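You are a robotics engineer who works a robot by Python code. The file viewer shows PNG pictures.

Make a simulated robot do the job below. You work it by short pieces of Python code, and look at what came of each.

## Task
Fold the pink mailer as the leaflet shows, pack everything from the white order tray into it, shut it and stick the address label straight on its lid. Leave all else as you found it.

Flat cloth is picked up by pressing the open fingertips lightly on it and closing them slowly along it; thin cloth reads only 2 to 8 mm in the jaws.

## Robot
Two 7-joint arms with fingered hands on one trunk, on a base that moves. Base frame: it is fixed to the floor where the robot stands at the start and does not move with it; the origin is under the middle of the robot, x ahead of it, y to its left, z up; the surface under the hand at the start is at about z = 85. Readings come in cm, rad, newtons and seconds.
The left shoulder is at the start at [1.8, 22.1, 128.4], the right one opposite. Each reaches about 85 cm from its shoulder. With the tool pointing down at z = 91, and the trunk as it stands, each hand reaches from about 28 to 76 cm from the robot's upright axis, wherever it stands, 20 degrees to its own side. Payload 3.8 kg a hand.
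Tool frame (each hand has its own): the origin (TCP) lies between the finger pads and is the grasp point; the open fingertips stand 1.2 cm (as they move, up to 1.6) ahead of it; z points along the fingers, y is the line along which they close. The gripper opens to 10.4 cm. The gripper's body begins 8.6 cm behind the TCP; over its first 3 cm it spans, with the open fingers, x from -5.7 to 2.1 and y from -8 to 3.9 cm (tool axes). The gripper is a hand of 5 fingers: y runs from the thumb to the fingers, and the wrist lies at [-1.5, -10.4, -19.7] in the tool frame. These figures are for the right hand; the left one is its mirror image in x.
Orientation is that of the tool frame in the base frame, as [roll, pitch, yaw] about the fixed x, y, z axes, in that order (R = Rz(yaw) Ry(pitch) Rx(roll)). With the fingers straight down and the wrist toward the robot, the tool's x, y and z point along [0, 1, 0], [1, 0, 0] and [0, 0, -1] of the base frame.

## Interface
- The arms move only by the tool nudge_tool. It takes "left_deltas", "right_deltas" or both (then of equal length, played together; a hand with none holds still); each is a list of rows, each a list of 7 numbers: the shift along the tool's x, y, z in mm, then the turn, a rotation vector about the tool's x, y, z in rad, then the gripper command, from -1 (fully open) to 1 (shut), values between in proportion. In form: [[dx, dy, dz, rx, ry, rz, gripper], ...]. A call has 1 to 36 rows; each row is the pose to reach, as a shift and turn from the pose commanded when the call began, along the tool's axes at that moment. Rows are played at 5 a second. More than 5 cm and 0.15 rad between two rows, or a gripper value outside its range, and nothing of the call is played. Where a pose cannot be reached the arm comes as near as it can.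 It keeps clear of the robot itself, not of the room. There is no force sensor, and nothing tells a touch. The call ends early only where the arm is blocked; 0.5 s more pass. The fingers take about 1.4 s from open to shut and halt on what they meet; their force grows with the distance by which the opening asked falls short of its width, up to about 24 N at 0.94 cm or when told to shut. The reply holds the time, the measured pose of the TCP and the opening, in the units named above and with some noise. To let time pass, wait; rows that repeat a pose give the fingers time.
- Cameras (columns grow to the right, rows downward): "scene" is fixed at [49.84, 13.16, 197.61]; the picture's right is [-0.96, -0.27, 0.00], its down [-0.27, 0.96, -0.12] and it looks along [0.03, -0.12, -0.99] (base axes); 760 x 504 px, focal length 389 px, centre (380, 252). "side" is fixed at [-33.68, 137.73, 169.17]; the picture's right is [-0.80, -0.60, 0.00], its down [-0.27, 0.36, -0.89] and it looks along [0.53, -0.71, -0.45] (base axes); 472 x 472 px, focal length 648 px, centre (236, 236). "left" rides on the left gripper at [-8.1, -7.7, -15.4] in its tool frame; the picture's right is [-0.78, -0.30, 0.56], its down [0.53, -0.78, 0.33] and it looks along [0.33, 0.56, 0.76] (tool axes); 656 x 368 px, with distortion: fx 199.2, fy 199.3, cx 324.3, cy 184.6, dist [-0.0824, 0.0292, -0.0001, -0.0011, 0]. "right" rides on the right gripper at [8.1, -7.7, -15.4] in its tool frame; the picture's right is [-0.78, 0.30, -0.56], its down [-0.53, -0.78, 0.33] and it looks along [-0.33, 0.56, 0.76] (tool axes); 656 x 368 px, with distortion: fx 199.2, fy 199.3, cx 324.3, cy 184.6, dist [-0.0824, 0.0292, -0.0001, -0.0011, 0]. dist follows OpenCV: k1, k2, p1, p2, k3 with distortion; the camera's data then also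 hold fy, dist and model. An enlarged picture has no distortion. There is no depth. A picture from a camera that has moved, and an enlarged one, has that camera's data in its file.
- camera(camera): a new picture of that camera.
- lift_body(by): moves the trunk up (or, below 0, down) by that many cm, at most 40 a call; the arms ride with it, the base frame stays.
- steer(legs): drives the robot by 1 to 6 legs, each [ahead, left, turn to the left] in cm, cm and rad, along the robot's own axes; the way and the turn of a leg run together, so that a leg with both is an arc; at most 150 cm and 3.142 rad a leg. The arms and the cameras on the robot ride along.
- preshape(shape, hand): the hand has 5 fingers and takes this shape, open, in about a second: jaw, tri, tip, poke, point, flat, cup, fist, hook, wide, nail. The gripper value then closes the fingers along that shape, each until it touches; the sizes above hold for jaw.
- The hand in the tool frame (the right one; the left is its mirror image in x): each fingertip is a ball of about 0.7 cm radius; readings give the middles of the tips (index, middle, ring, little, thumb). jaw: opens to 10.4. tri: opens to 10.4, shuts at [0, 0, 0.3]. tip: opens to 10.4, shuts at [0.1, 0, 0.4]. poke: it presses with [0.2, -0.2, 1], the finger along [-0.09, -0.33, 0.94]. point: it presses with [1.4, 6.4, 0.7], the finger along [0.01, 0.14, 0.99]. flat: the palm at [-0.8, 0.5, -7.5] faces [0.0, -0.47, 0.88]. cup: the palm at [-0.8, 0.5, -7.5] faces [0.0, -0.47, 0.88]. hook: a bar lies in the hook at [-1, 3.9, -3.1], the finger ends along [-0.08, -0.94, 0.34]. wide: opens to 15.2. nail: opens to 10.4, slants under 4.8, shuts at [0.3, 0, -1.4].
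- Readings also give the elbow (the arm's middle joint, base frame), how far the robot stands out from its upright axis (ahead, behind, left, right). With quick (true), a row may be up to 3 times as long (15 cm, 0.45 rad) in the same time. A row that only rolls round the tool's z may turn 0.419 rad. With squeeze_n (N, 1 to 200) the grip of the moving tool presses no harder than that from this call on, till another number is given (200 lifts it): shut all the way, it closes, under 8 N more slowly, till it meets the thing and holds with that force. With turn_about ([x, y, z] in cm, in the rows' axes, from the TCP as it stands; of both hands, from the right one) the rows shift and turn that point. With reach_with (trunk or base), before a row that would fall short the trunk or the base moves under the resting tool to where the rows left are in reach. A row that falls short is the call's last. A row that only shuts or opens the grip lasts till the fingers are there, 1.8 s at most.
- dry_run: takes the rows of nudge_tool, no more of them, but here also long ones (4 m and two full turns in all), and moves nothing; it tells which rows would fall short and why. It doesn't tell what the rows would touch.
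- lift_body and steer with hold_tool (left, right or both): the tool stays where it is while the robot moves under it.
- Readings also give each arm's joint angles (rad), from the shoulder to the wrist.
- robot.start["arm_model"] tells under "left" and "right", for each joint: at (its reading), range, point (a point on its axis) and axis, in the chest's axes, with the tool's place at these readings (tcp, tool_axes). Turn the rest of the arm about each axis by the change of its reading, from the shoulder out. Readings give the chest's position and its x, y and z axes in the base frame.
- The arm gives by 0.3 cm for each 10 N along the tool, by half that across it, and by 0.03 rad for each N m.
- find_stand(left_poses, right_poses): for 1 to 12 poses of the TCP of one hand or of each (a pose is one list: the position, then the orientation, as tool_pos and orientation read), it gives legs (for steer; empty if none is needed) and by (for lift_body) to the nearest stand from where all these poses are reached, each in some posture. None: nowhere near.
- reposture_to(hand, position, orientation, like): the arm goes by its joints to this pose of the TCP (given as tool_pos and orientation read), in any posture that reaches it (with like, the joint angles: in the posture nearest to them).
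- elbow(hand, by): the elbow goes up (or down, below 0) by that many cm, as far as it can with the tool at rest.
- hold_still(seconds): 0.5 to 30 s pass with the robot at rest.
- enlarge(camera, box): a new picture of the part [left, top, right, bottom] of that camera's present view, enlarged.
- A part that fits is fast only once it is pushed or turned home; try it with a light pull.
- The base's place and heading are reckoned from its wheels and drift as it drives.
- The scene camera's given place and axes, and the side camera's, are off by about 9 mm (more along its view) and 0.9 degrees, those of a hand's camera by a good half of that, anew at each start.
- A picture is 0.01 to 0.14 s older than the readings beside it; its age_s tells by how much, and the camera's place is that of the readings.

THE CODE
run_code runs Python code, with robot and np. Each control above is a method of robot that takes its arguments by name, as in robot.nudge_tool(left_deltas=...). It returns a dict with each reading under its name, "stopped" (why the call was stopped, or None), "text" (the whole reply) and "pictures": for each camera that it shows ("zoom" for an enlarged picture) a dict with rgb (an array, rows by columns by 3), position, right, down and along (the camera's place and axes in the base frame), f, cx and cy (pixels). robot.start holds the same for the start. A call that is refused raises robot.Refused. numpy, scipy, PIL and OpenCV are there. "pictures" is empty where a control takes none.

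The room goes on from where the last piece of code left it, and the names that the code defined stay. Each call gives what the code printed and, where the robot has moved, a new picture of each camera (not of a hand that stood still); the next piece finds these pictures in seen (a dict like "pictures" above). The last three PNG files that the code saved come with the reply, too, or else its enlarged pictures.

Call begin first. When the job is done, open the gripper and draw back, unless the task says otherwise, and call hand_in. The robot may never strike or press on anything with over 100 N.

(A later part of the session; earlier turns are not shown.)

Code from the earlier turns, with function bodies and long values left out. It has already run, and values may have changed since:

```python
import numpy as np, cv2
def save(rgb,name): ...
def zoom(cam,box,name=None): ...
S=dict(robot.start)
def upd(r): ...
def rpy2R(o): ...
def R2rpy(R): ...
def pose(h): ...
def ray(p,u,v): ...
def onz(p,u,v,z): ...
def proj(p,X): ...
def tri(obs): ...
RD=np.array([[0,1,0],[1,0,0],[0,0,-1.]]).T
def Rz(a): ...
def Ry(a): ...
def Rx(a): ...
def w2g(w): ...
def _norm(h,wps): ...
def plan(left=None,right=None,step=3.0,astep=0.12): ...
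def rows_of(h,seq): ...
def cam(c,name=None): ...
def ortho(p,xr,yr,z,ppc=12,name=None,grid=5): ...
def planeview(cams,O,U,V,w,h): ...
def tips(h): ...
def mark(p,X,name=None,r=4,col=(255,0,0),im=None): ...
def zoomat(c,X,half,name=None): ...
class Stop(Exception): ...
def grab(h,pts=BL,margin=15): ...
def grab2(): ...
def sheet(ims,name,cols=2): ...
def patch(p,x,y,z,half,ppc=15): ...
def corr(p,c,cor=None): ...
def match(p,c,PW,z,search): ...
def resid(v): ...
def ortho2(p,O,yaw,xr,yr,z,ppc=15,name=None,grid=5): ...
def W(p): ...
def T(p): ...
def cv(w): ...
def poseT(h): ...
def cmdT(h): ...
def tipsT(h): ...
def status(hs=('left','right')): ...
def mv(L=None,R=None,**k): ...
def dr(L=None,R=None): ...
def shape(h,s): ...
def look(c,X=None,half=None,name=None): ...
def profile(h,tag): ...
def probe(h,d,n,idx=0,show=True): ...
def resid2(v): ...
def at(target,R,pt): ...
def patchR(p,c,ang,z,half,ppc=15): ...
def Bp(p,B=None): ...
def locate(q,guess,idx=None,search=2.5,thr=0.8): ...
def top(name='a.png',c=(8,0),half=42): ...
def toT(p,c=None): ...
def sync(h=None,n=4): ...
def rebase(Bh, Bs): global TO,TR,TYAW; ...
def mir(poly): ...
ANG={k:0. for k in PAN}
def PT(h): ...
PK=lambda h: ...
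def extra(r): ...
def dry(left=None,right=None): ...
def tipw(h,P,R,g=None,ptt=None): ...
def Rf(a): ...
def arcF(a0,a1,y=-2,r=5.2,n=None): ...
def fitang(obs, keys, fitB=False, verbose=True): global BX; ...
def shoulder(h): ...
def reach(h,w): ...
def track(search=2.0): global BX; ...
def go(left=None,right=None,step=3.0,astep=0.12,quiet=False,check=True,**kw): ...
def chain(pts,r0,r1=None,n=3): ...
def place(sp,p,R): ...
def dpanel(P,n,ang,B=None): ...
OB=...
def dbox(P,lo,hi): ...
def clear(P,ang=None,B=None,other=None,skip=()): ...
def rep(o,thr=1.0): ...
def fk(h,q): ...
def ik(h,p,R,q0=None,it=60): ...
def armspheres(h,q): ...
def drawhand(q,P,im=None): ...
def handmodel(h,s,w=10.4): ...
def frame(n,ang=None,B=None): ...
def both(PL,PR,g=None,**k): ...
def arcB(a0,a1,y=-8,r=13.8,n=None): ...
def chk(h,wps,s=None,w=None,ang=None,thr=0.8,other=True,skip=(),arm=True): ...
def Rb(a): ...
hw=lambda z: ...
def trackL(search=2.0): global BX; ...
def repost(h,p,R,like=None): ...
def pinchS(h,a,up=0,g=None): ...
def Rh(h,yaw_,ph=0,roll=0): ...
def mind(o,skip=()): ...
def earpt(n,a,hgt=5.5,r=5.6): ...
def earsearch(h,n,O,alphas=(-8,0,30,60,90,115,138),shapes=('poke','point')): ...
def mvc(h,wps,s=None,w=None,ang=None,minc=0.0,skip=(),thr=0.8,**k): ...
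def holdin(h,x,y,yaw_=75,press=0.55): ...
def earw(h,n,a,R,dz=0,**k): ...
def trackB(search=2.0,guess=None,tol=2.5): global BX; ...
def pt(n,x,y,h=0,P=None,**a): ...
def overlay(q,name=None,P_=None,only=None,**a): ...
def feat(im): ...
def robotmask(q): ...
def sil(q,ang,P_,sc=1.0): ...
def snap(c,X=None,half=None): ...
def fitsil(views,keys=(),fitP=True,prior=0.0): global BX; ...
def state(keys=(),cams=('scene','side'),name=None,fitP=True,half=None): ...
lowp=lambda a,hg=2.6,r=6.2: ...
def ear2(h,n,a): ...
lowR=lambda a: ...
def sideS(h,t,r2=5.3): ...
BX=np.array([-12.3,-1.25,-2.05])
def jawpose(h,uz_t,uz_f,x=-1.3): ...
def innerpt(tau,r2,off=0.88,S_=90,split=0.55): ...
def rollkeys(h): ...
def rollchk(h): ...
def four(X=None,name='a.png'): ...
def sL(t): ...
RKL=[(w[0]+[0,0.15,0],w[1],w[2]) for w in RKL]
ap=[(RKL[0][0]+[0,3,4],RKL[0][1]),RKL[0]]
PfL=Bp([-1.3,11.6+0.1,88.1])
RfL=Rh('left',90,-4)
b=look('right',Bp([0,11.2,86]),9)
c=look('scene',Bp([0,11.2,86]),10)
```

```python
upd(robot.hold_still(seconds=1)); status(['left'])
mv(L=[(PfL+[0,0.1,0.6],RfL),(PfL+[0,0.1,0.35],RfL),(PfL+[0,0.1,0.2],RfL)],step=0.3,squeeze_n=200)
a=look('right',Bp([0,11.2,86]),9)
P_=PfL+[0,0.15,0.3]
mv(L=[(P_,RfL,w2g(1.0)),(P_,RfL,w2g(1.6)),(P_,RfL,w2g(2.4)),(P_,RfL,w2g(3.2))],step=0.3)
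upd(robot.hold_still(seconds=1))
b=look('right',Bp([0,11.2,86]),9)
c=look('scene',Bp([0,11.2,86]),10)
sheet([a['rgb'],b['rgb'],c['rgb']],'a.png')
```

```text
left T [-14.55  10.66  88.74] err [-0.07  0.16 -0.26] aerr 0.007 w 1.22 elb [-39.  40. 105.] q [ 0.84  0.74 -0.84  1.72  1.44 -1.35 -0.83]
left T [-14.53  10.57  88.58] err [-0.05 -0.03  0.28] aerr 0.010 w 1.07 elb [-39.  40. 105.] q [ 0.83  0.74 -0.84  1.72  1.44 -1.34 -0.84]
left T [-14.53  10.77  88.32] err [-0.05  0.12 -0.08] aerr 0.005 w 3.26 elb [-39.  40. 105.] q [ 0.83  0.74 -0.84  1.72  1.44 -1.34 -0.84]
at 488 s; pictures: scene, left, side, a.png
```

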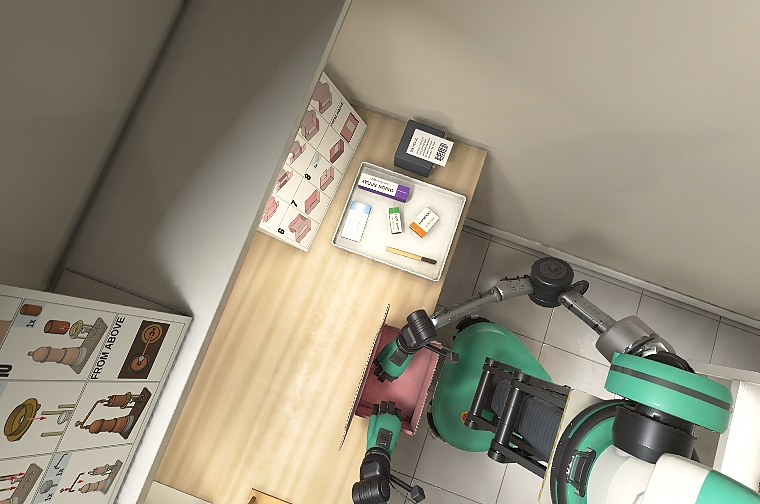

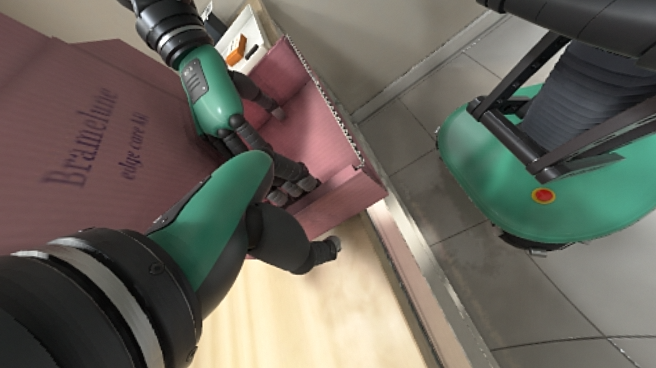

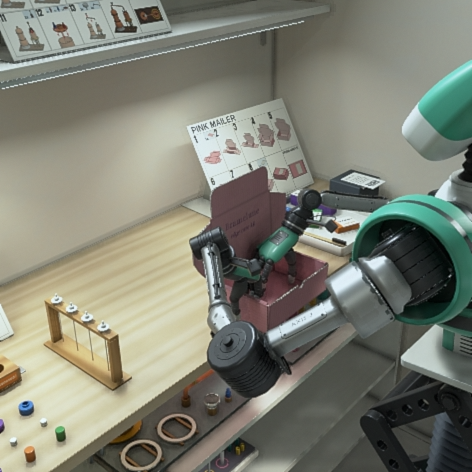

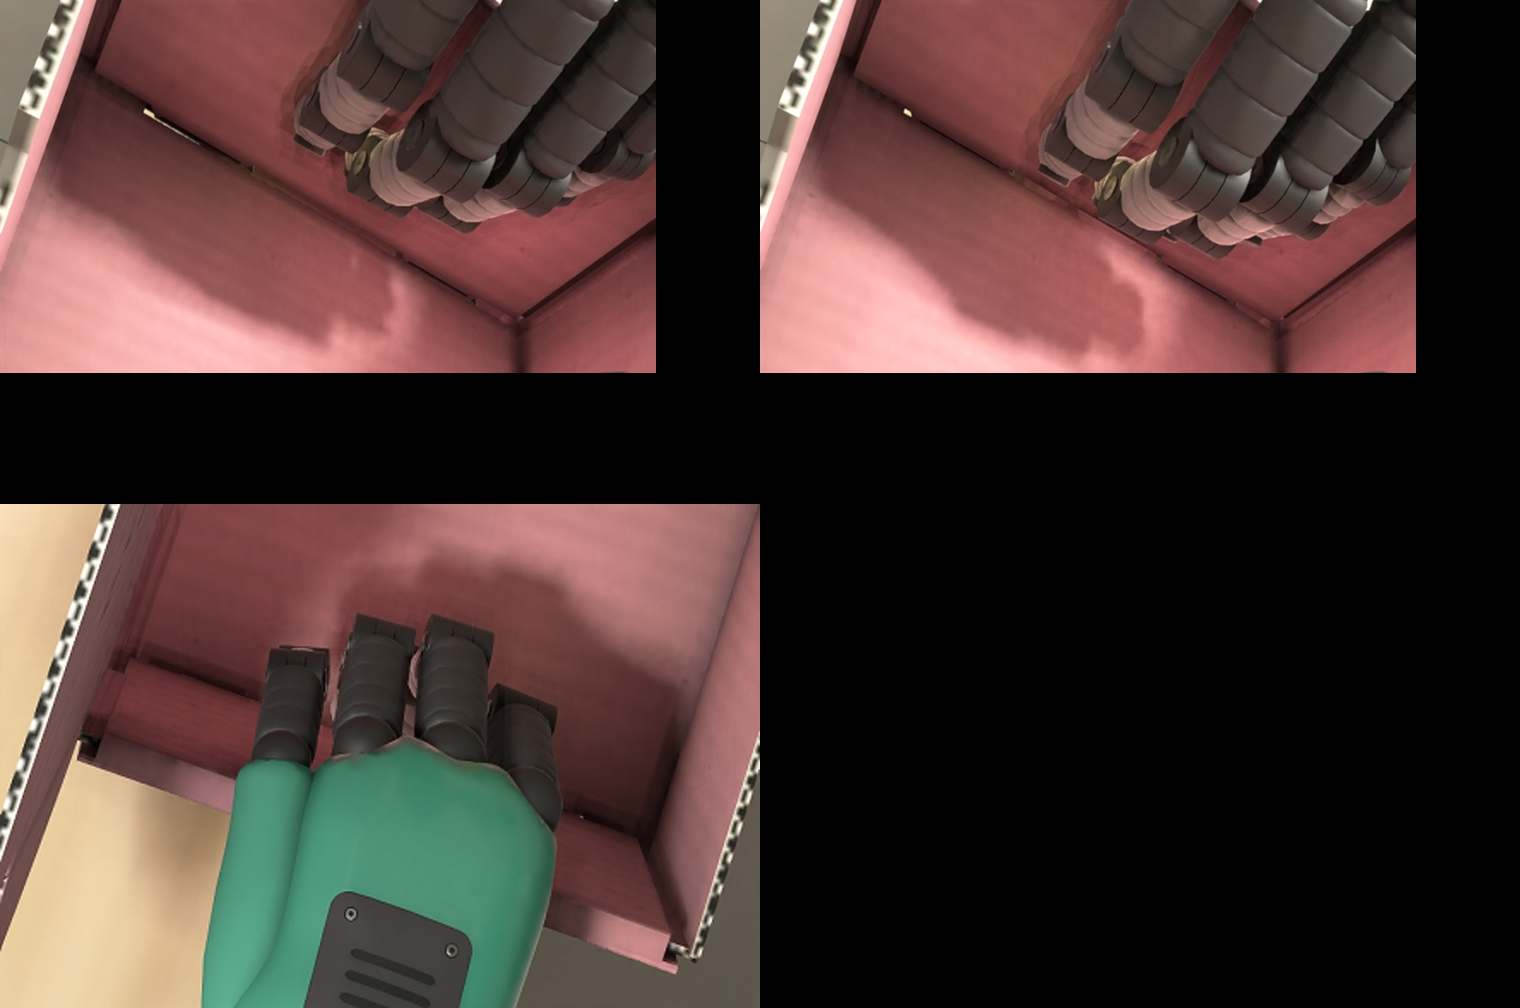

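```python
ANG.update(SL=90,TL=90,IL=90,FL=90,BL=90)
PgL=Bp([-1.0,11.6+0.15,89.6]); RgL=Rh('left',90,0)
mv(L=[(PgL,RgL)],step=1,quiet=True)
mv(L=[(PgL,RgL,w2g(1.8)),(PgL,RgL,1.0)],squeeze_n=8)
p,R=cmdT('right')
PgR=Bp([-1.0,-11.6+0.15,89.6]); RgR=Rh('right',90,0)
mv(R=[(p+[0,0,1.5],R),(p+[-1.5,0,4],R),(p+[-2,0,10],R),(PgR+[0,0,7],RgR,w2g(3.4))],step=2,squeeze_n=8)
mvc('right',[(PgR,RgR)],step=2,squeeze_n=8,minc=-0.5)
mv(R=[(PgR,RgR,w2g(1.8)),(PgR,RgR,1.0)],squeeze_n=8)
V=state((),name='a.png'); print(BX)
```

```text
left T [-14.12  10.61  89.48] err [ 0.06  0.06 -0.12] aerr 0.003 w 0.79 elb [-39.  40. 105.] q [ 0.82  0.75 -0.8   1.72  1.5  -1.32 -0.88]
right T [-13.8  -12.71  96.34] err [-0.05 -0.07 -0.26] aerr 0.006 w 3.7 elb [-39. -41. 107.] q [ 0.94  0.73 -0.75  1.71  1.59 -1.48 -0.87]
right 4 steps; reach 45.5 46.5 {}
right T [-13.71 -12.81  89.5 ] err [ 0.05 -0.16 -0.1 ] aerr 0.004 w 3.49 elb [-40. -40. 105.] q [ 0.84  0.72 -0.79  1.65  1.52 -1.38 -0.97]
right T [-13.73 -12.81  89.52] err [ 0.03 -0.16 -0.08] aerr 0.007 w 0.58 elb [-40. -40. 105.] q [ 0.84  0.72 -0.79  1.65  1.52 -1.38 -0.98]
fit [-12.76  -1.11   1.79] {} err [1077, 2307]
[-12.76  -1.11   1.79]
at 497 s; pictures: scene, right, left, side, a.png
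```

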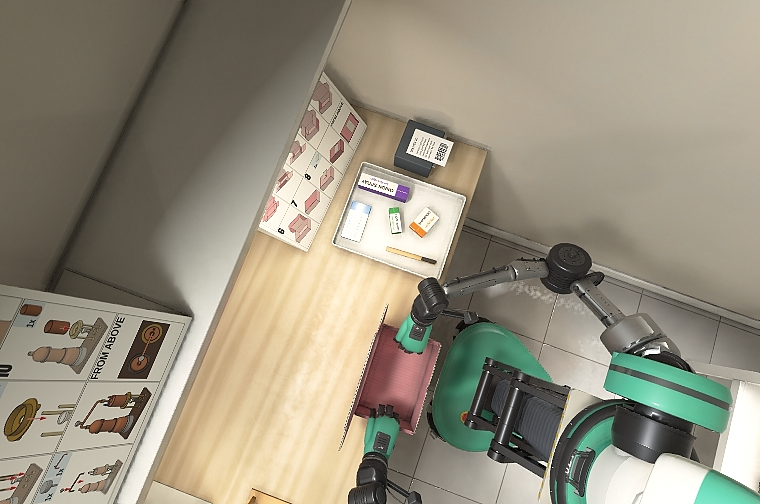

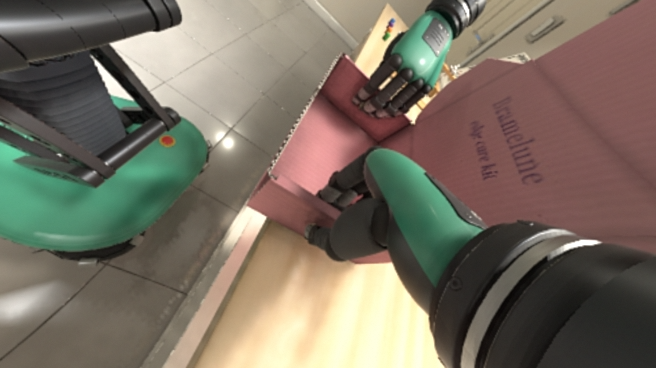

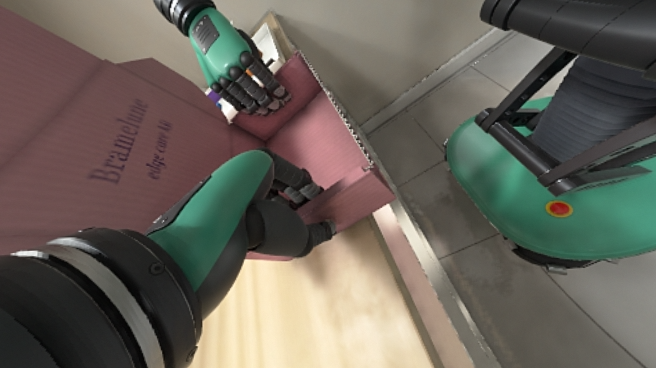

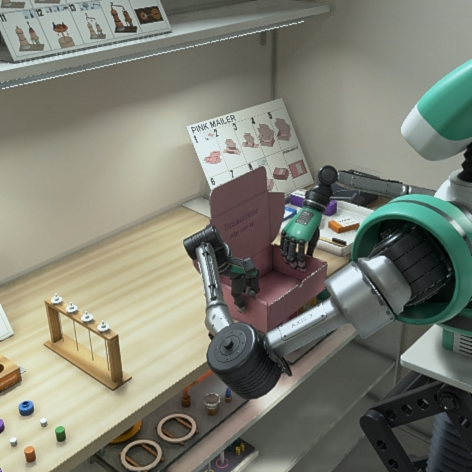

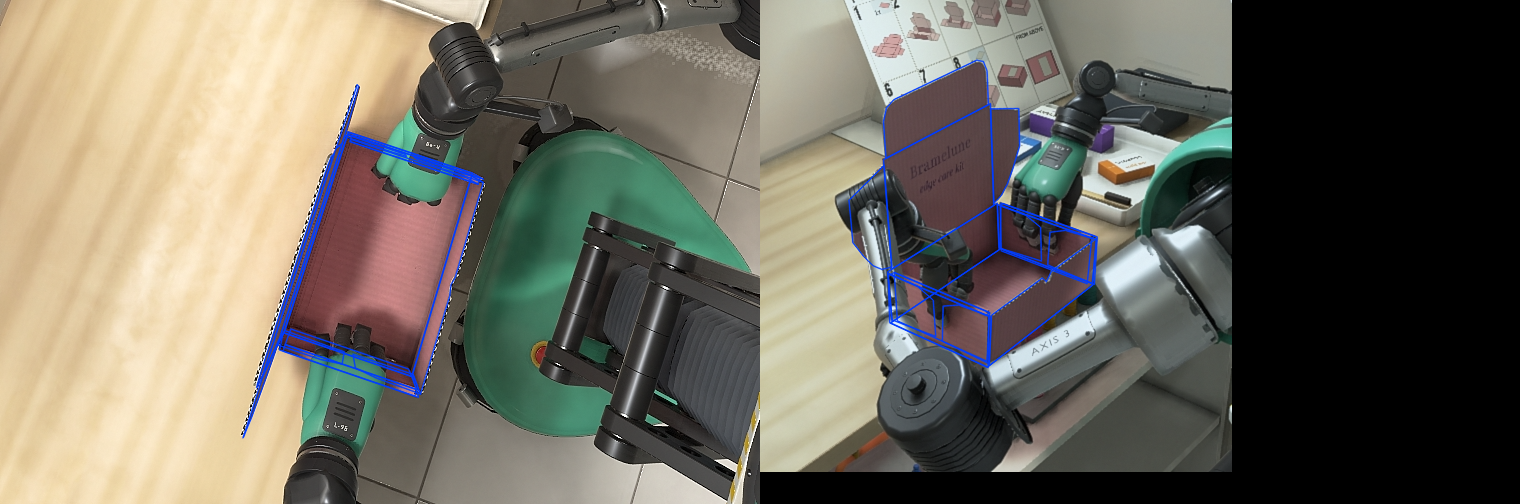

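```python
def movebox(newB,lift=0.2,**k):
    B0=np.array(BX,float); dR=Rz(newB[2]-B0[2]); out={}
    for h,key in (('left','L'),('right','R')):
        p,R=cmdT(h); p2=dR@(p-[B0[0],B0[1],0])+[newB[0],newB[1],0]
        out[key]=[(p+[0,0,lift],R),(p2+[0,0,lift],dR@R),(p2,dR@R)]
    mv(**out,step=1.0,**k); BX[:]=newB
movebox([-7,-6,0],squeeze_n=8)
pl,Rl=cmdT('left'); pr,Rr=cmdT('right')
mv(L=[(pl,Rl,w2g(2)),(pl,Rl,w2g(3.6))],R=[(pr,Rr,w2g(2)),(pr,Rr,w2g(3.6))],squeeze_n=200,quiet=True)
mv(L=[(pl+[0,0,7],Rl),(pl+[-5,10,9],Rh('left',60))],R=[(pr+[0,0,7],Rr),(pr+[-3,-12,11],Rh('right',45))],step=2.5)
V=state(('B','F','lid'),name='a.png'); print(BX,ANG)
```

```text
left T [-7.86  5.77 89.66] err [0.2  0.07 0.06] aerr 0.004 w 0.64 elb [-34.  33. 105.] q [ 0.99  0.49 -0.86  1.38  1.45 -1.37 -0.96]
right T [ -8.46 -17.46  89.59] err [-0.1   0.03 -0.01] aerr 0.007 w 0.59 elb [-38. -39. 106.] q [ 0.93  0.67 -0.77  1.38  1.55 -1.45 -1.14]
left T [-13.1   15.9   98.46] err [-0.04  0.2  -0.14] aerr 0.005 w 3.52 elb [-42.  45. 109.] q [ 0.83  0.97 -0.65  1.96  1.42 -1.27 -0.31]
right T [-11.34 -29.6  100.46] err [ 0.02 -0.1  -0.14] aerr 0.007 w 3.42 elb [-48. -49. 113.] q [ 0.77  1.2  -0.54  1.84  1.55 -1.21 -0.36]
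fit [-6.87 -6.   -0.15] {'B': 86.8, 'F': 88.4, 'lid': 0.5} err [920, 3108]
[-6.87 -6.   -0.15] {'base': 0, 'F': 88.38748491461229, 'B': 86.76272988608959, 'FL': 90, 'FR': 90, 'BL': 90, 'BR': 90, 'lid': 0.4876318345146343, 'DL': -0.6071316407756795, 'DR': 0.0, 'tuck': 0.0, 'SL': 90, 'SR': 90, 'TL': 90, 'TR': 90, 'IL': 90, 'IR': 90}
at 505 s; pictures: scene, right, left, side, a.png
```

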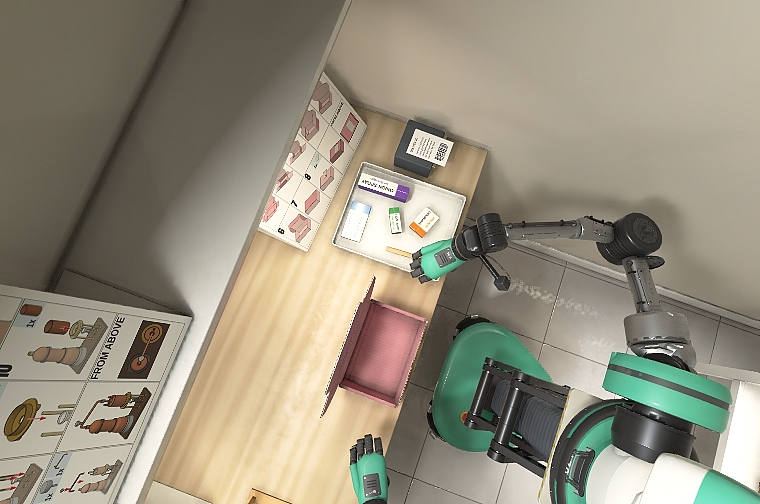

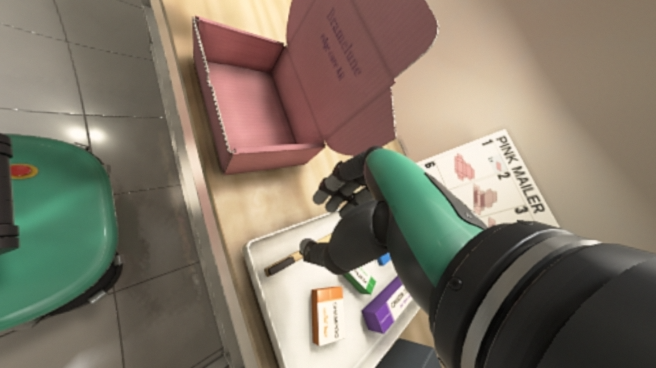

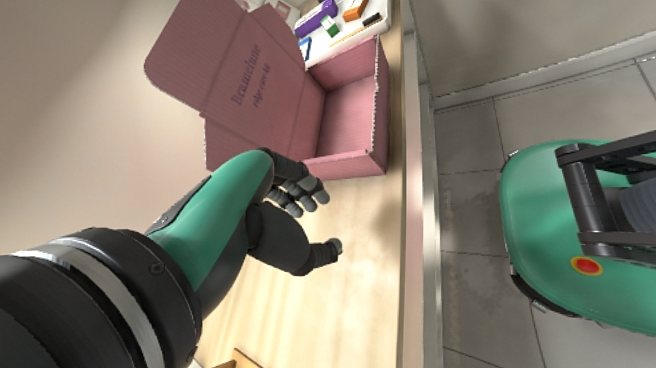

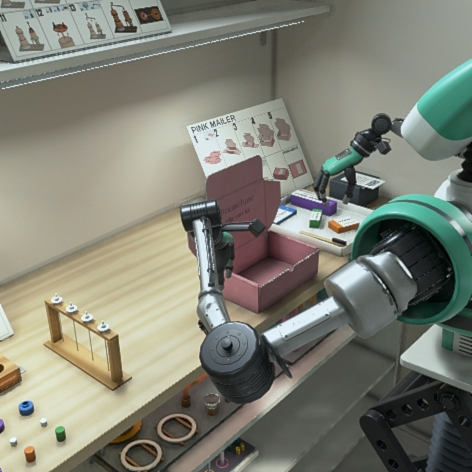

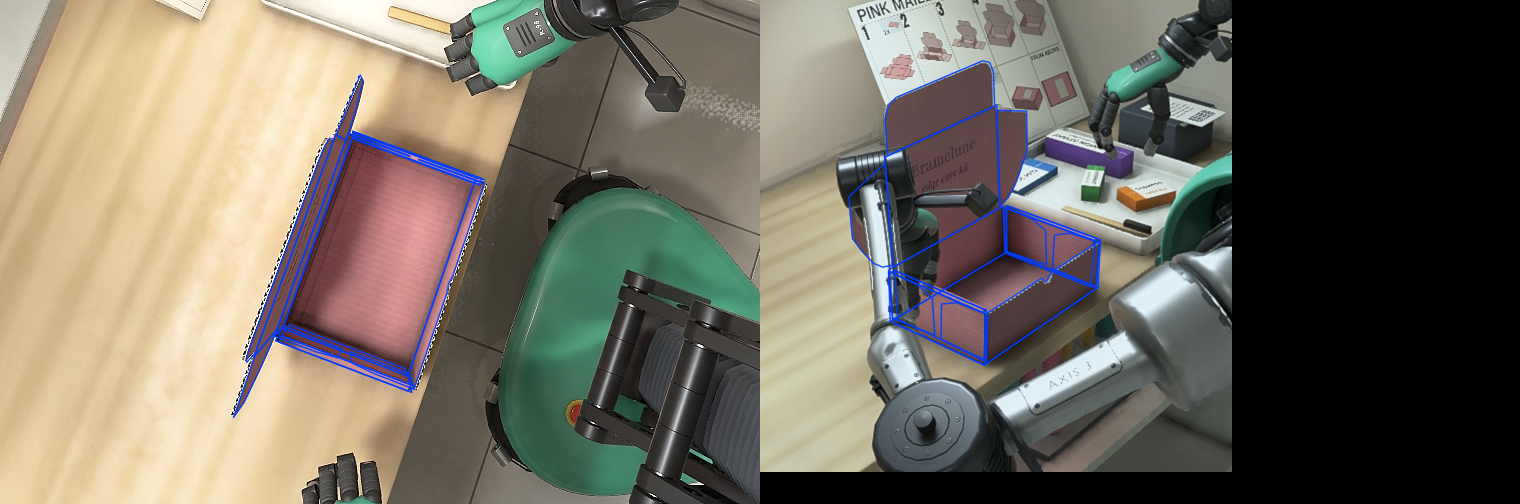

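```python
mvc('right',[(np.array([-14,-24,104]),Rh('right',20,0))],step=2.5)
Qs=look('scene',[1,-42,87],17,'a.png')
Qd=look('side',[1,-42,87],14,'b.png')
L=look('side',[26,-44,99],19,'c.png')
```

```text
right 5 steps; reach 34.7 40.8 {}
right T [-13.93 -24.14 103.92] err [ 0.07 -0.14 -0.08] aerr 0.006 w 3.42 elb [-48. -49. 114.] q [ 0.83  1.2  -0.57  2.16  1.19 -1.3   0.43]
at 506 s; pictures: scene, right, side, a.png, b.png, c.png
```

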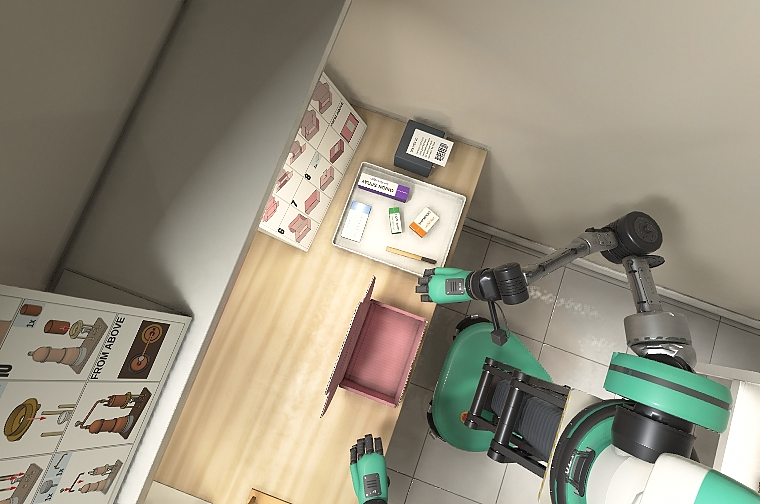

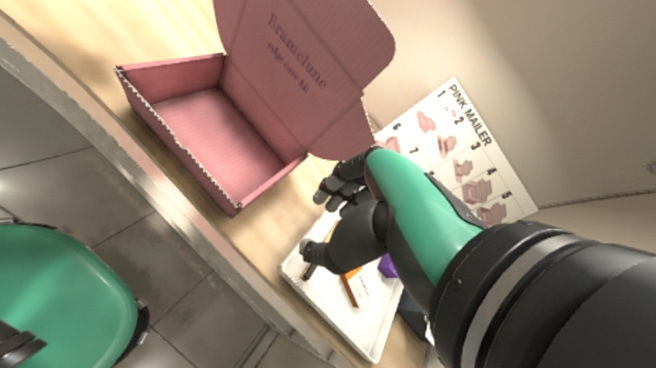

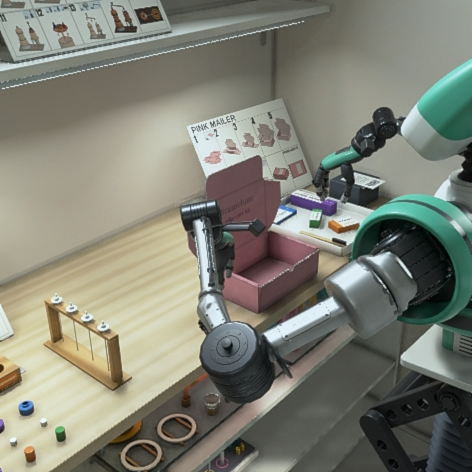

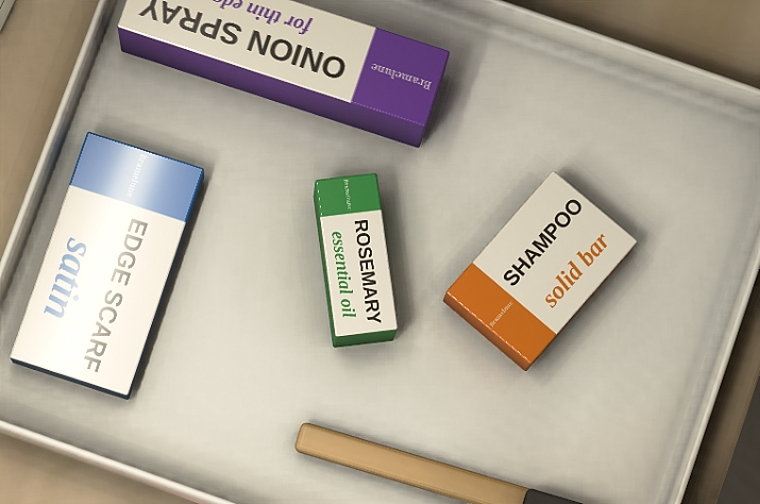

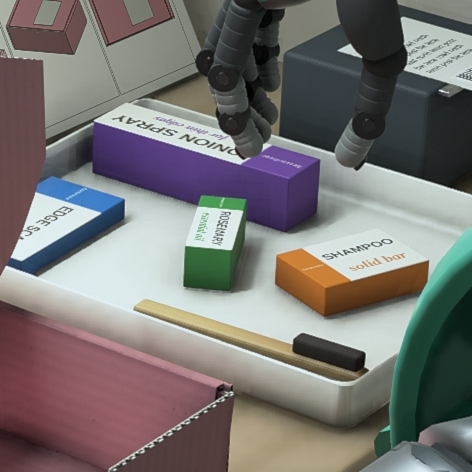

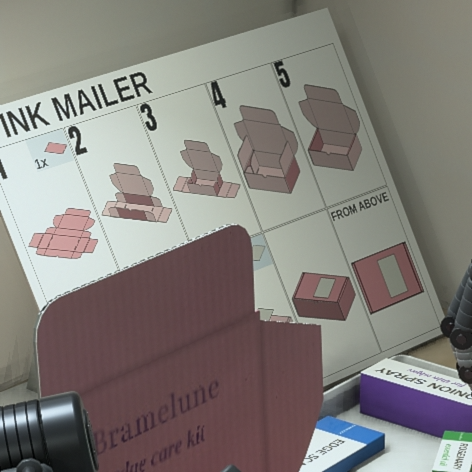

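```python
obs={'blue':[((88,133),(53,177)),((204,169),(125,199)),((129,394),None),((11,358),None)],
'green':[((317,180),(200,196)),((376,174),(246,197)),((396,330),(232,251)),((336,336),(185,249))],
'orange':[((555,172),(377,236)),((636,241),(429,262)),((528,363),(326,285)),((445,293),(276,257))],
'purple':[((118,28),(94,121)),((421,124),(289,177)),((449,52),(320,157))]}
IT={}
for n,o in obs.items():
    X=[tri([(Qs,*a),(Qd,*b)]) for a,b in o if b]; z=np.mean([x[0][2] for x in X])
    print(n,[(x[0].round(2).tolist(),round(x[1][0],2)) for x in X])
    C=np.array([onz(Qs,*a,z) for a,b in o]); print('  ',C.round(2).tolist(),[round(np.linalg.norm(C[i]-C[(i+1)%len(C)]),2) for i in range(len(C))])
    IT[n]=C
for t,b in (((289,177),(289,231)),((232,251),(231,290)),((326,285),(326,316)),((125,199),(125,218))):
    X=onz(Qd,*b,85.3); o,d=ray(Qd,*t); s=((X-o)[:2]@d[:2])/(d[:2]@d[:2]); print(X.round(2),(o+s*d).round(2))
Qs2=look('scene',[1,-44,87],26)
ortho(Qs2,(-18,22),(-72,-25),87.5,ppc=20,name='a.png')
Qs3=look('scene',[-5,-33,87],11,'b.png')
```

```text
blue [([15.49, -42.82, 86.58], 0.0), ([9.99, -43.0, 86.62], 0.06)]
   [[15.49, -42.82, 86.6], [9.95, -43.04, 86.6], [9.55, -32.15, 86.6], [15.1, -31.88, 86.6]] [np.float64(5.54), np.float64(10.9), np.float64(5.56), np.float64(10.94)]
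green [([4.97, -43.87, 88.0], 0.14), ([2.51, -45.02, 88.24], 0.06), ([-0.73, -38.71, 87.97], 0.01), ([1.73, -37.55, 87.77], 0.06)]
   [[4.87, -43.96, 87.99], [2.47, -45.13, 87.99], [-0.75, -38.71, 87.99], [1.67, -37.54, 87.99]] [np.float64(2.66), np.float64(7.18), np.float64(2.68), np.float64(7.17)]
orange [([-4.96, -48.23, 86.73], 0.17), ([-9.51, -46.41, 87.08], 0.07), ([-6.78, -39.44, 87.37], 0.0), ([-2.22, -41.22, 87.09], 0.04)]
   [[-5.09, -48.24, 87.07], [-9.56, -46.46, 87.07], [-6.8, -39.5, 87.07], [-2.25, -41.25, 87.07]] [np.float64(4.81), np.float64(7.48), np.float64(4.88), np.float64(7.54)]
purple [([15.6, -47.24, 88.89], 0.05), ([1.31, -47.71, 88.96], 0.0), ([1.28, -51.2, 89.1], 0.07)]
   [[15.55, -47.24, 88.98], [1.31, -47.71, 88.98], [1.23, -51.28, 88.98]] [np.float64(14.25), np.float64(3.57), np.float64(14.87)]
[  1.19 -47.89  85.3 ] [  1.36 -47.78  88.92]
[ -0.65 -38.92  85.3 ] [ -0.6  -38.89  87.85]
[ -6.81 -39.62  85.3 ] [ -6.7  -39.56  87.3 ]
[ 10.04 -43.03  85.3 ] [ 10.07 -43.01  86.59]
at 506 s; pictures: a.png, b.png
```

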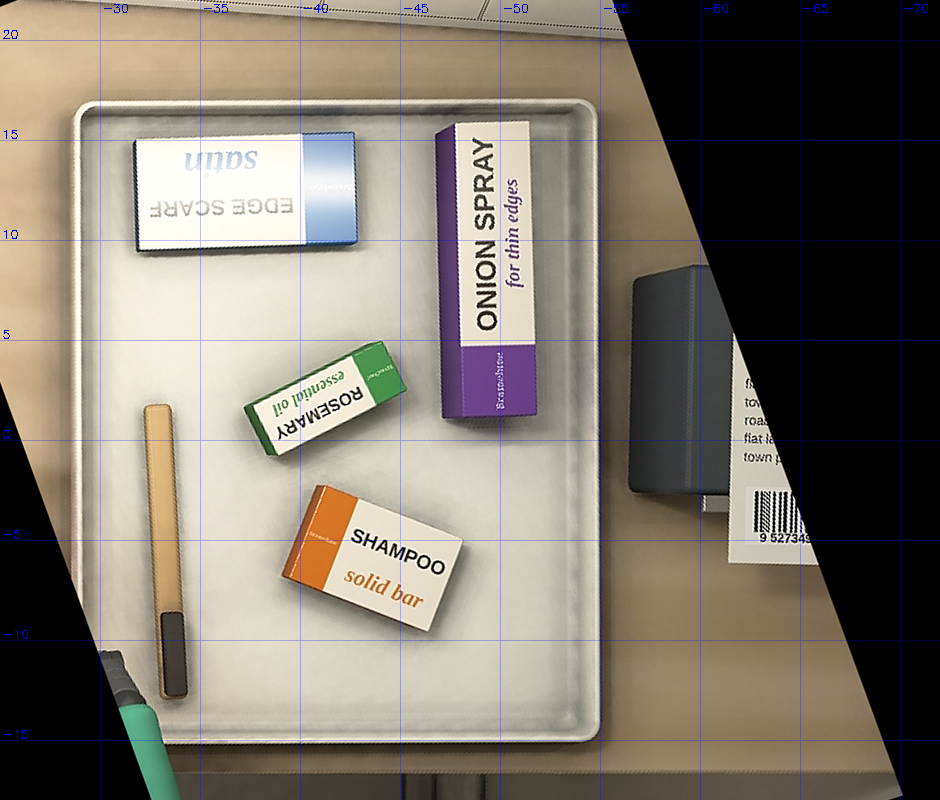

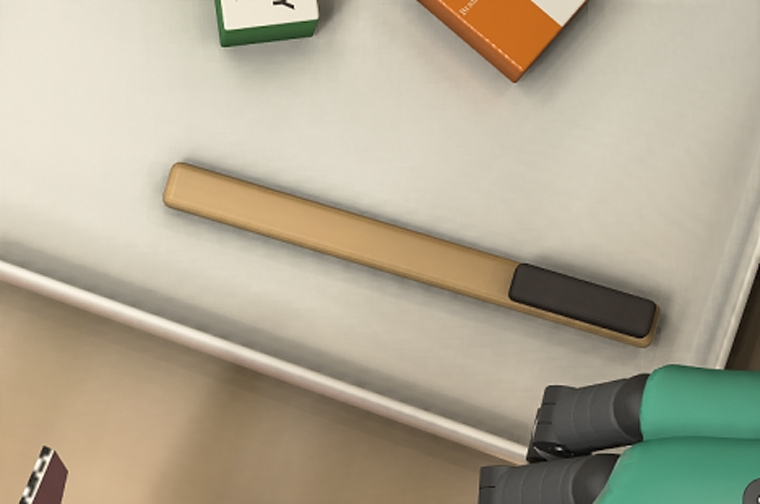

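```python
print({k:v for k,v in S.items() if 'base' in k or 'stand' in k or 'chest' in k})
print(shoulder('left'),shoulder('right'))
for a,b in (((170,186),(141,303)),((515,281),(297,338)),((652,320),(360,356))):
    print(tri([(Qs3,*a),(Qd,*b)]))
for w in (0,2,4.4,6.5,10.4):
    sp=handmodel('right','jaw',w); m=sp[:,2]>-12; print(w,(sp[m,1]+sp[m,3]).max().round(2),(sp[m,1]-sp[m,3]).min().round(2))
```

```text
{'stands out': [53.9, 36.2, 53.2, 56.5], 'chest position': [-8.16, 32.5, 120.81], 'chest axes': [[0.9932, -0.0803, -0.0838], [0.0806, 0.9968, 0.0002], [0.0835, -0.007, 0.9965]]}
[-56.45  21.96 120.48] [-57.19 -22.26 120.47]
(array([  1.66, -32.98,  86.01]), [0.029380023848458715, 0.029380023848452876])
(array([ -8.71, -33.6 ,  86.91]), [0.04327030059591617, 0.043270300595919166])
(array([-12.76, -33.82,  87.04]), [0.10415875765477506, 0.10415875765477996])
0 3.9 -6.8
2 4.3 -6.8
4.4 5.03 -6.8
6.5 5.68 -6.8
10.4 6.98 -6.8
at 506 s; pictures: none, as the robot has not moved
```

```python
mvc('left',[(np.array([-7,21,101]),Rh('left',70,10),-1)],step=2.5,thr=2)
mvc('right',[(np.array([-14,-26,104]),Rh('right',0,0),-1)],step=2.5,thr=2)
r=upd(robot.steer(legs=[[10,-10,0]],hold_tool='left')); print(r['stopped'],extra(r)); sync(); status()
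print(shoulder('left'),shoulder('right'))
V=[snap('left'),snap('right')]; sheet([overlay(q) for q in V],'a.png')
```

```text
left 5 steps; reach 41.2 47.9 {}
left T [ -7.08  21.13 101.08] err [-0.08  0.13  0.08] aerr 0.003 w 9.25 elb [-40.  44. 109.] q [ 0.89  0.9  -0.55  1.58  1.7  -1.34 -0.81]
right 4 steps; reach 33.3 34.2 {}
right T [-13.93 -25.97 103.91] err [ 0.07  0.03 -0.09] aerr 0.009 w 9.02 elb [-48. -49. 114.] q [ 0.84  1.2  -0.58  2.21  1.   -1.44  0.79]
None []
left T [ -7.46  21.09 100.92] err [-0.04 -0.01 -0.01] aerr 0.000 w 9.68 elb [-43.  41. 118.] q [ 0.29  1.48 -0.2   1.82  2.19 -1.15 -1.09]
right T [ -4.45 -36.22 103.88] err [ 0.    0.03 -0.01] aerr 0.000 w 9.67 elb [-38. -59. 113.] q [ 0.84  1.2  -0.58  2.21  1.   -1.44  0.79]
[-47.11  11.79 120.5 ] [-47.85 -32.43 120.5 ]
at 516 s; pictures: scene, right, left, side, a.png
```

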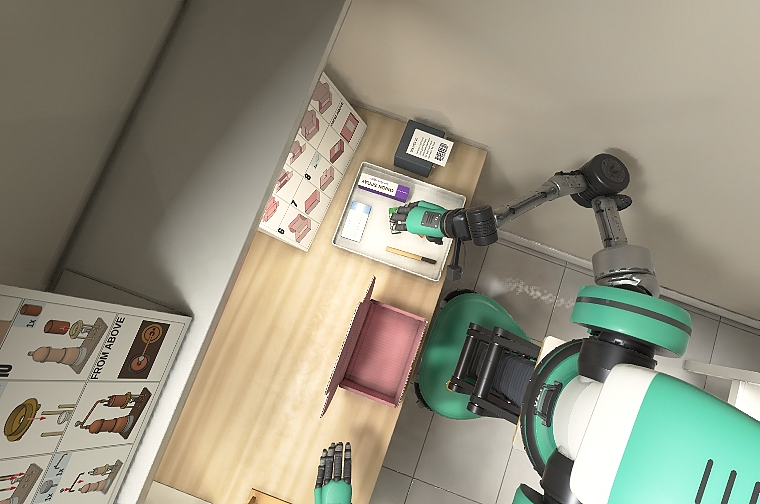

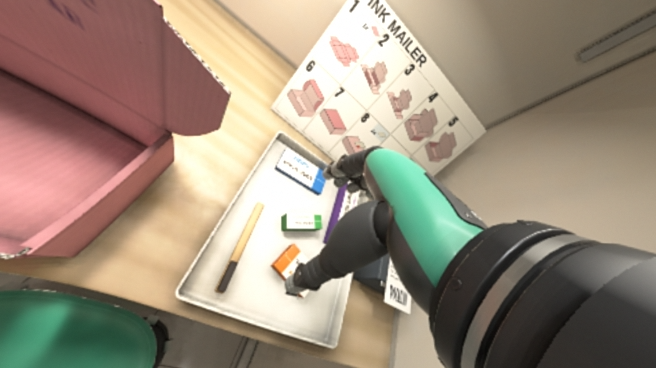

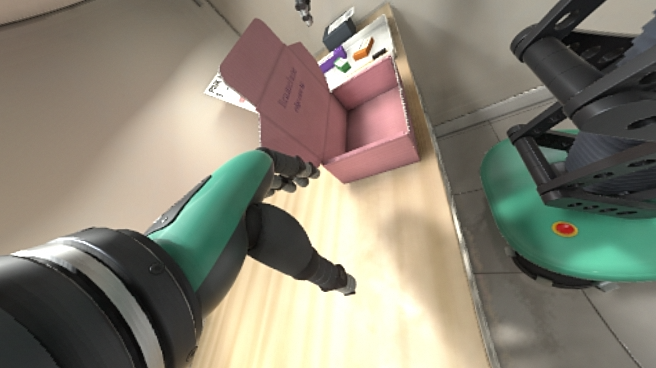

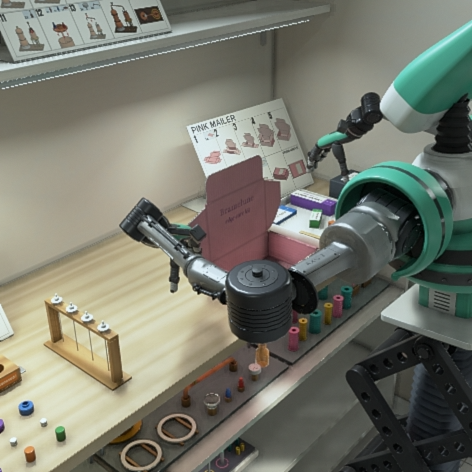

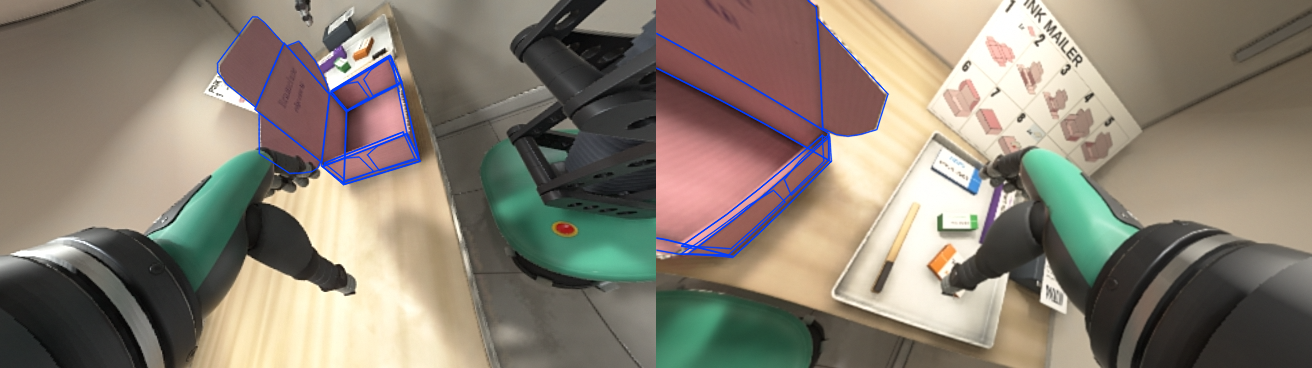

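```python
upd(robot.elbow(hand='right',by=-14)); sync('right',2); status(['right'])
ITM={'blue':dict(c=[12.52,-37.47,85.95],d=[10.9,5.55,1.3],yaw=92.2),
'green':dict(c=[2.07,-41.33,86.65],d=[7.18,2.68,2.68],yaw=116.5),
'orange':dict(c=[-5.93,-43.86,86.28],d=[7.5,4.85,1.95],yaw=68.4),
'purple':dict(c=[8.48,-49.28,87.13],d=[14.25,3.62,3.66],yaw=1.9),
'brush':dict(c=[-5.55,-33.4,85.65],d=[14.5,1.35,0.7],yaw=3.3)}
def corners(it):
    s=np.array([[a,b,c] for a in(-.5,.5) for b in(-.5,.5) for c in(-.5,.5)]); return (s*it['d'])@Rz(it['yaw']).T+it['c']
def drawit(q,im=None):
    im=np.asarray(q['rgb'] if im is None else im).astype(np.uint8).copy()
    for n,it in ITM.items():
        C=corners(it)
        if ((C-q['position'])@q['along']).min()<2: continue
        uv=proj(q,C)
        for i in range(8):
            for j in range(i):
                if bin(i^j).count('1')==1 and np.abs(uv[[i,j]]).max()<5000: cv2.line(im,tuple((uv[i]*16).astype(int).tolist()),tuple((uv[j]*16).astype(int).tolist()),(255,0,0),1,cv2.LINE_AA,4)
    return im
def ditem(P,it):
    Q=(P[:,:3]-it['c'])@Rz(it['yaw']); d=np.abs(Q)-np.array(it['d'])/2
    return np.linalg.norm(np.maximum(d,0),axis=1)+np.minimum(d.max(1),0)-P[:,3]
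OB.pop('tray',None)
OB.update(trayL=([-15.3,-29.5,85],[17.2,-28.6,88.1]),trayR=([-15.3,-55,85],[17.2,-54.0,88.1]),trayN=([-15.3,-55,85],[-14.4,-28.6,88.1]),trayF=([16.3,-55,85],[17.2,-28.6,88.1]),trayB=([-15.3,-55,84],[17.2,-28.6,85.3]))
def clr(h,P,R,w,s='jaw',thr=1.0,ang=None):
    sp=place(handmodel(h,s,w),P,R); o=clear(sp,ang); o.update({n:ditem(sp,it) for n,it in ITM.items()}); return rep(o,thr)
a=look('right',[3,-40,86],20); b=look('right',[24,-42,96],24)
sheet([drawit(a),b['rgb']],'a.png')
```

```text
right T [ -4.45 -36.22 103.88] err [0. 0. 0.] aerr 0.000 w 9.67 elb [-35. -49. 100.] q [ 0.52  0.58 -0.07  2.21  0.59 -1.86  0.39]
at 521 s; pictures: scene, side, a.png
```

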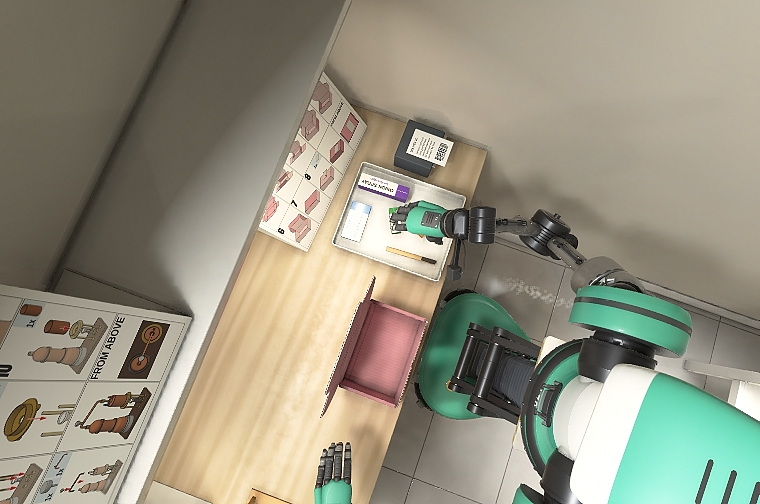

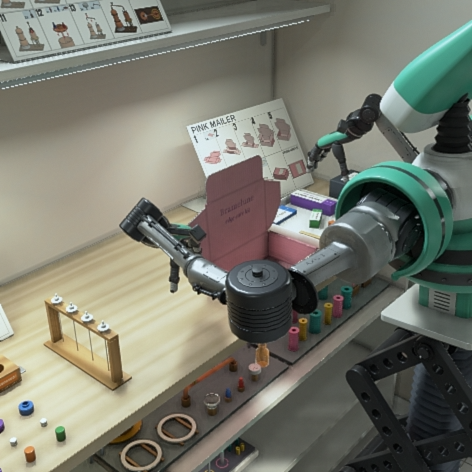

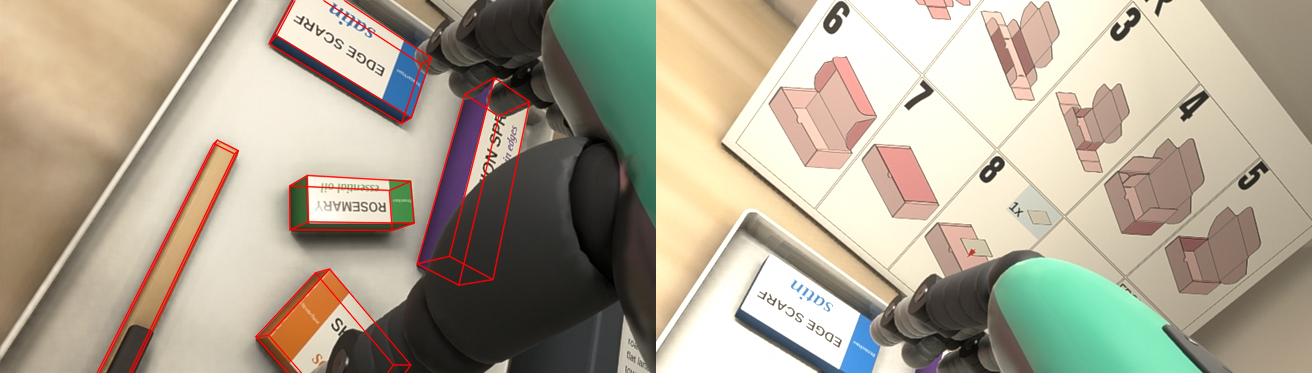

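```python
Rp=Rz(-88.1)@RD; Pp=np.array(ITM['purple']['c'])+[0.3,0,0.15]
print(reach('right',(Pp,Rp)),clr('right',Pp,Rp,5.0))
wp=[(np.array([2,-42,101]),Rz(-45)@RD,w2g(5.2)),(Pp+[0,0,9],Rp),(Pp,Rp)]
chk('right',wp[:2],thr=3,w=5.2)
dr(R=wp)
```

```text
[56.7] {'trayR': (-0.05, -33), 'trayB': (0.86, -4), 'purple': (0.43, -42)}
right 16 steps; reach 33.9 55.2 {}
8 rows: ['every row is in reach']
at 523 s; pictures: scene, side
```

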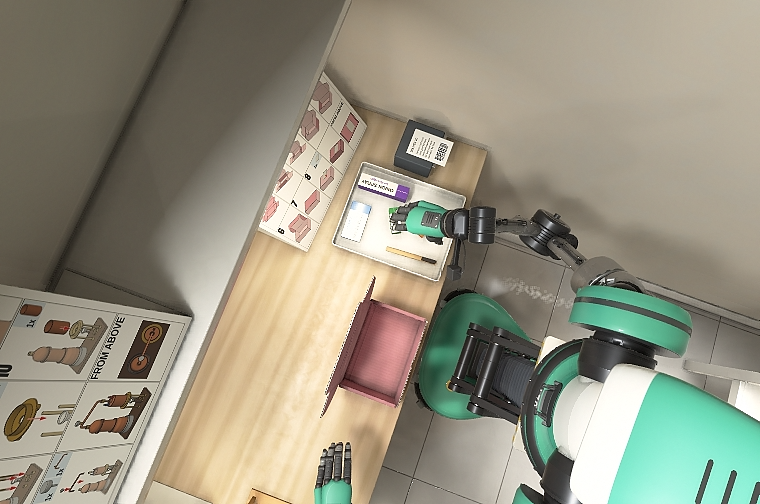

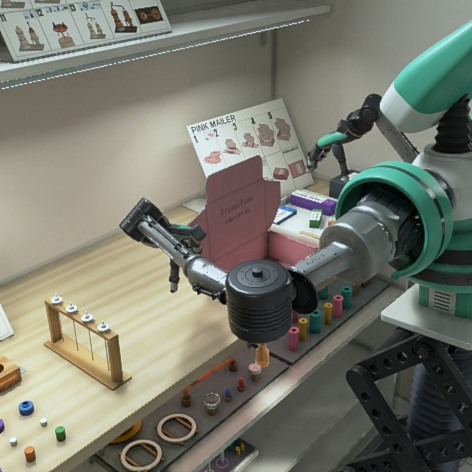

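```python
Pp=np.array(ITM['purple']['c'])+[0.3,0.15,0.75]
print(clr('right',Pp,Rp,4.7))
mv(R=[(np.array([2,-42,101]),Rz(-45)@RD,w2g(4.8)),(Pp+[0,0,9],Rp),(Pp+[0,0,3.0],Rp)],step=2.5)
print(tipsT('right'))
a=look('right',Pp,11); b=look('scene',Pp,12); c=look('side',Pp,10)
sheet([drawit(a),drawit(b),drawit(c)],'a.png')
```

```text
{'trayR': (0.44, -33), 'purple': (0.18, -41)}
right T [  8.9  -49.17  90.8 ] err [ 0.12 -0.04 -0.08] aerr 0.005 w 4.76 elb [-25. -40. 104.] q [ 0.91  0.29 -0.27  1.11 -0.26 -1.84  1.43]
[[  9.59 -52.27  90.42]
 [  7.92 -52.24  90.43]
 [  6.29 -52.45  90.68]
 [  4.78 -52.66  91.94]
 [  8.83 -45.96  90.4 ]]
at 531 s; pictures: scene, right, side, a.png
```

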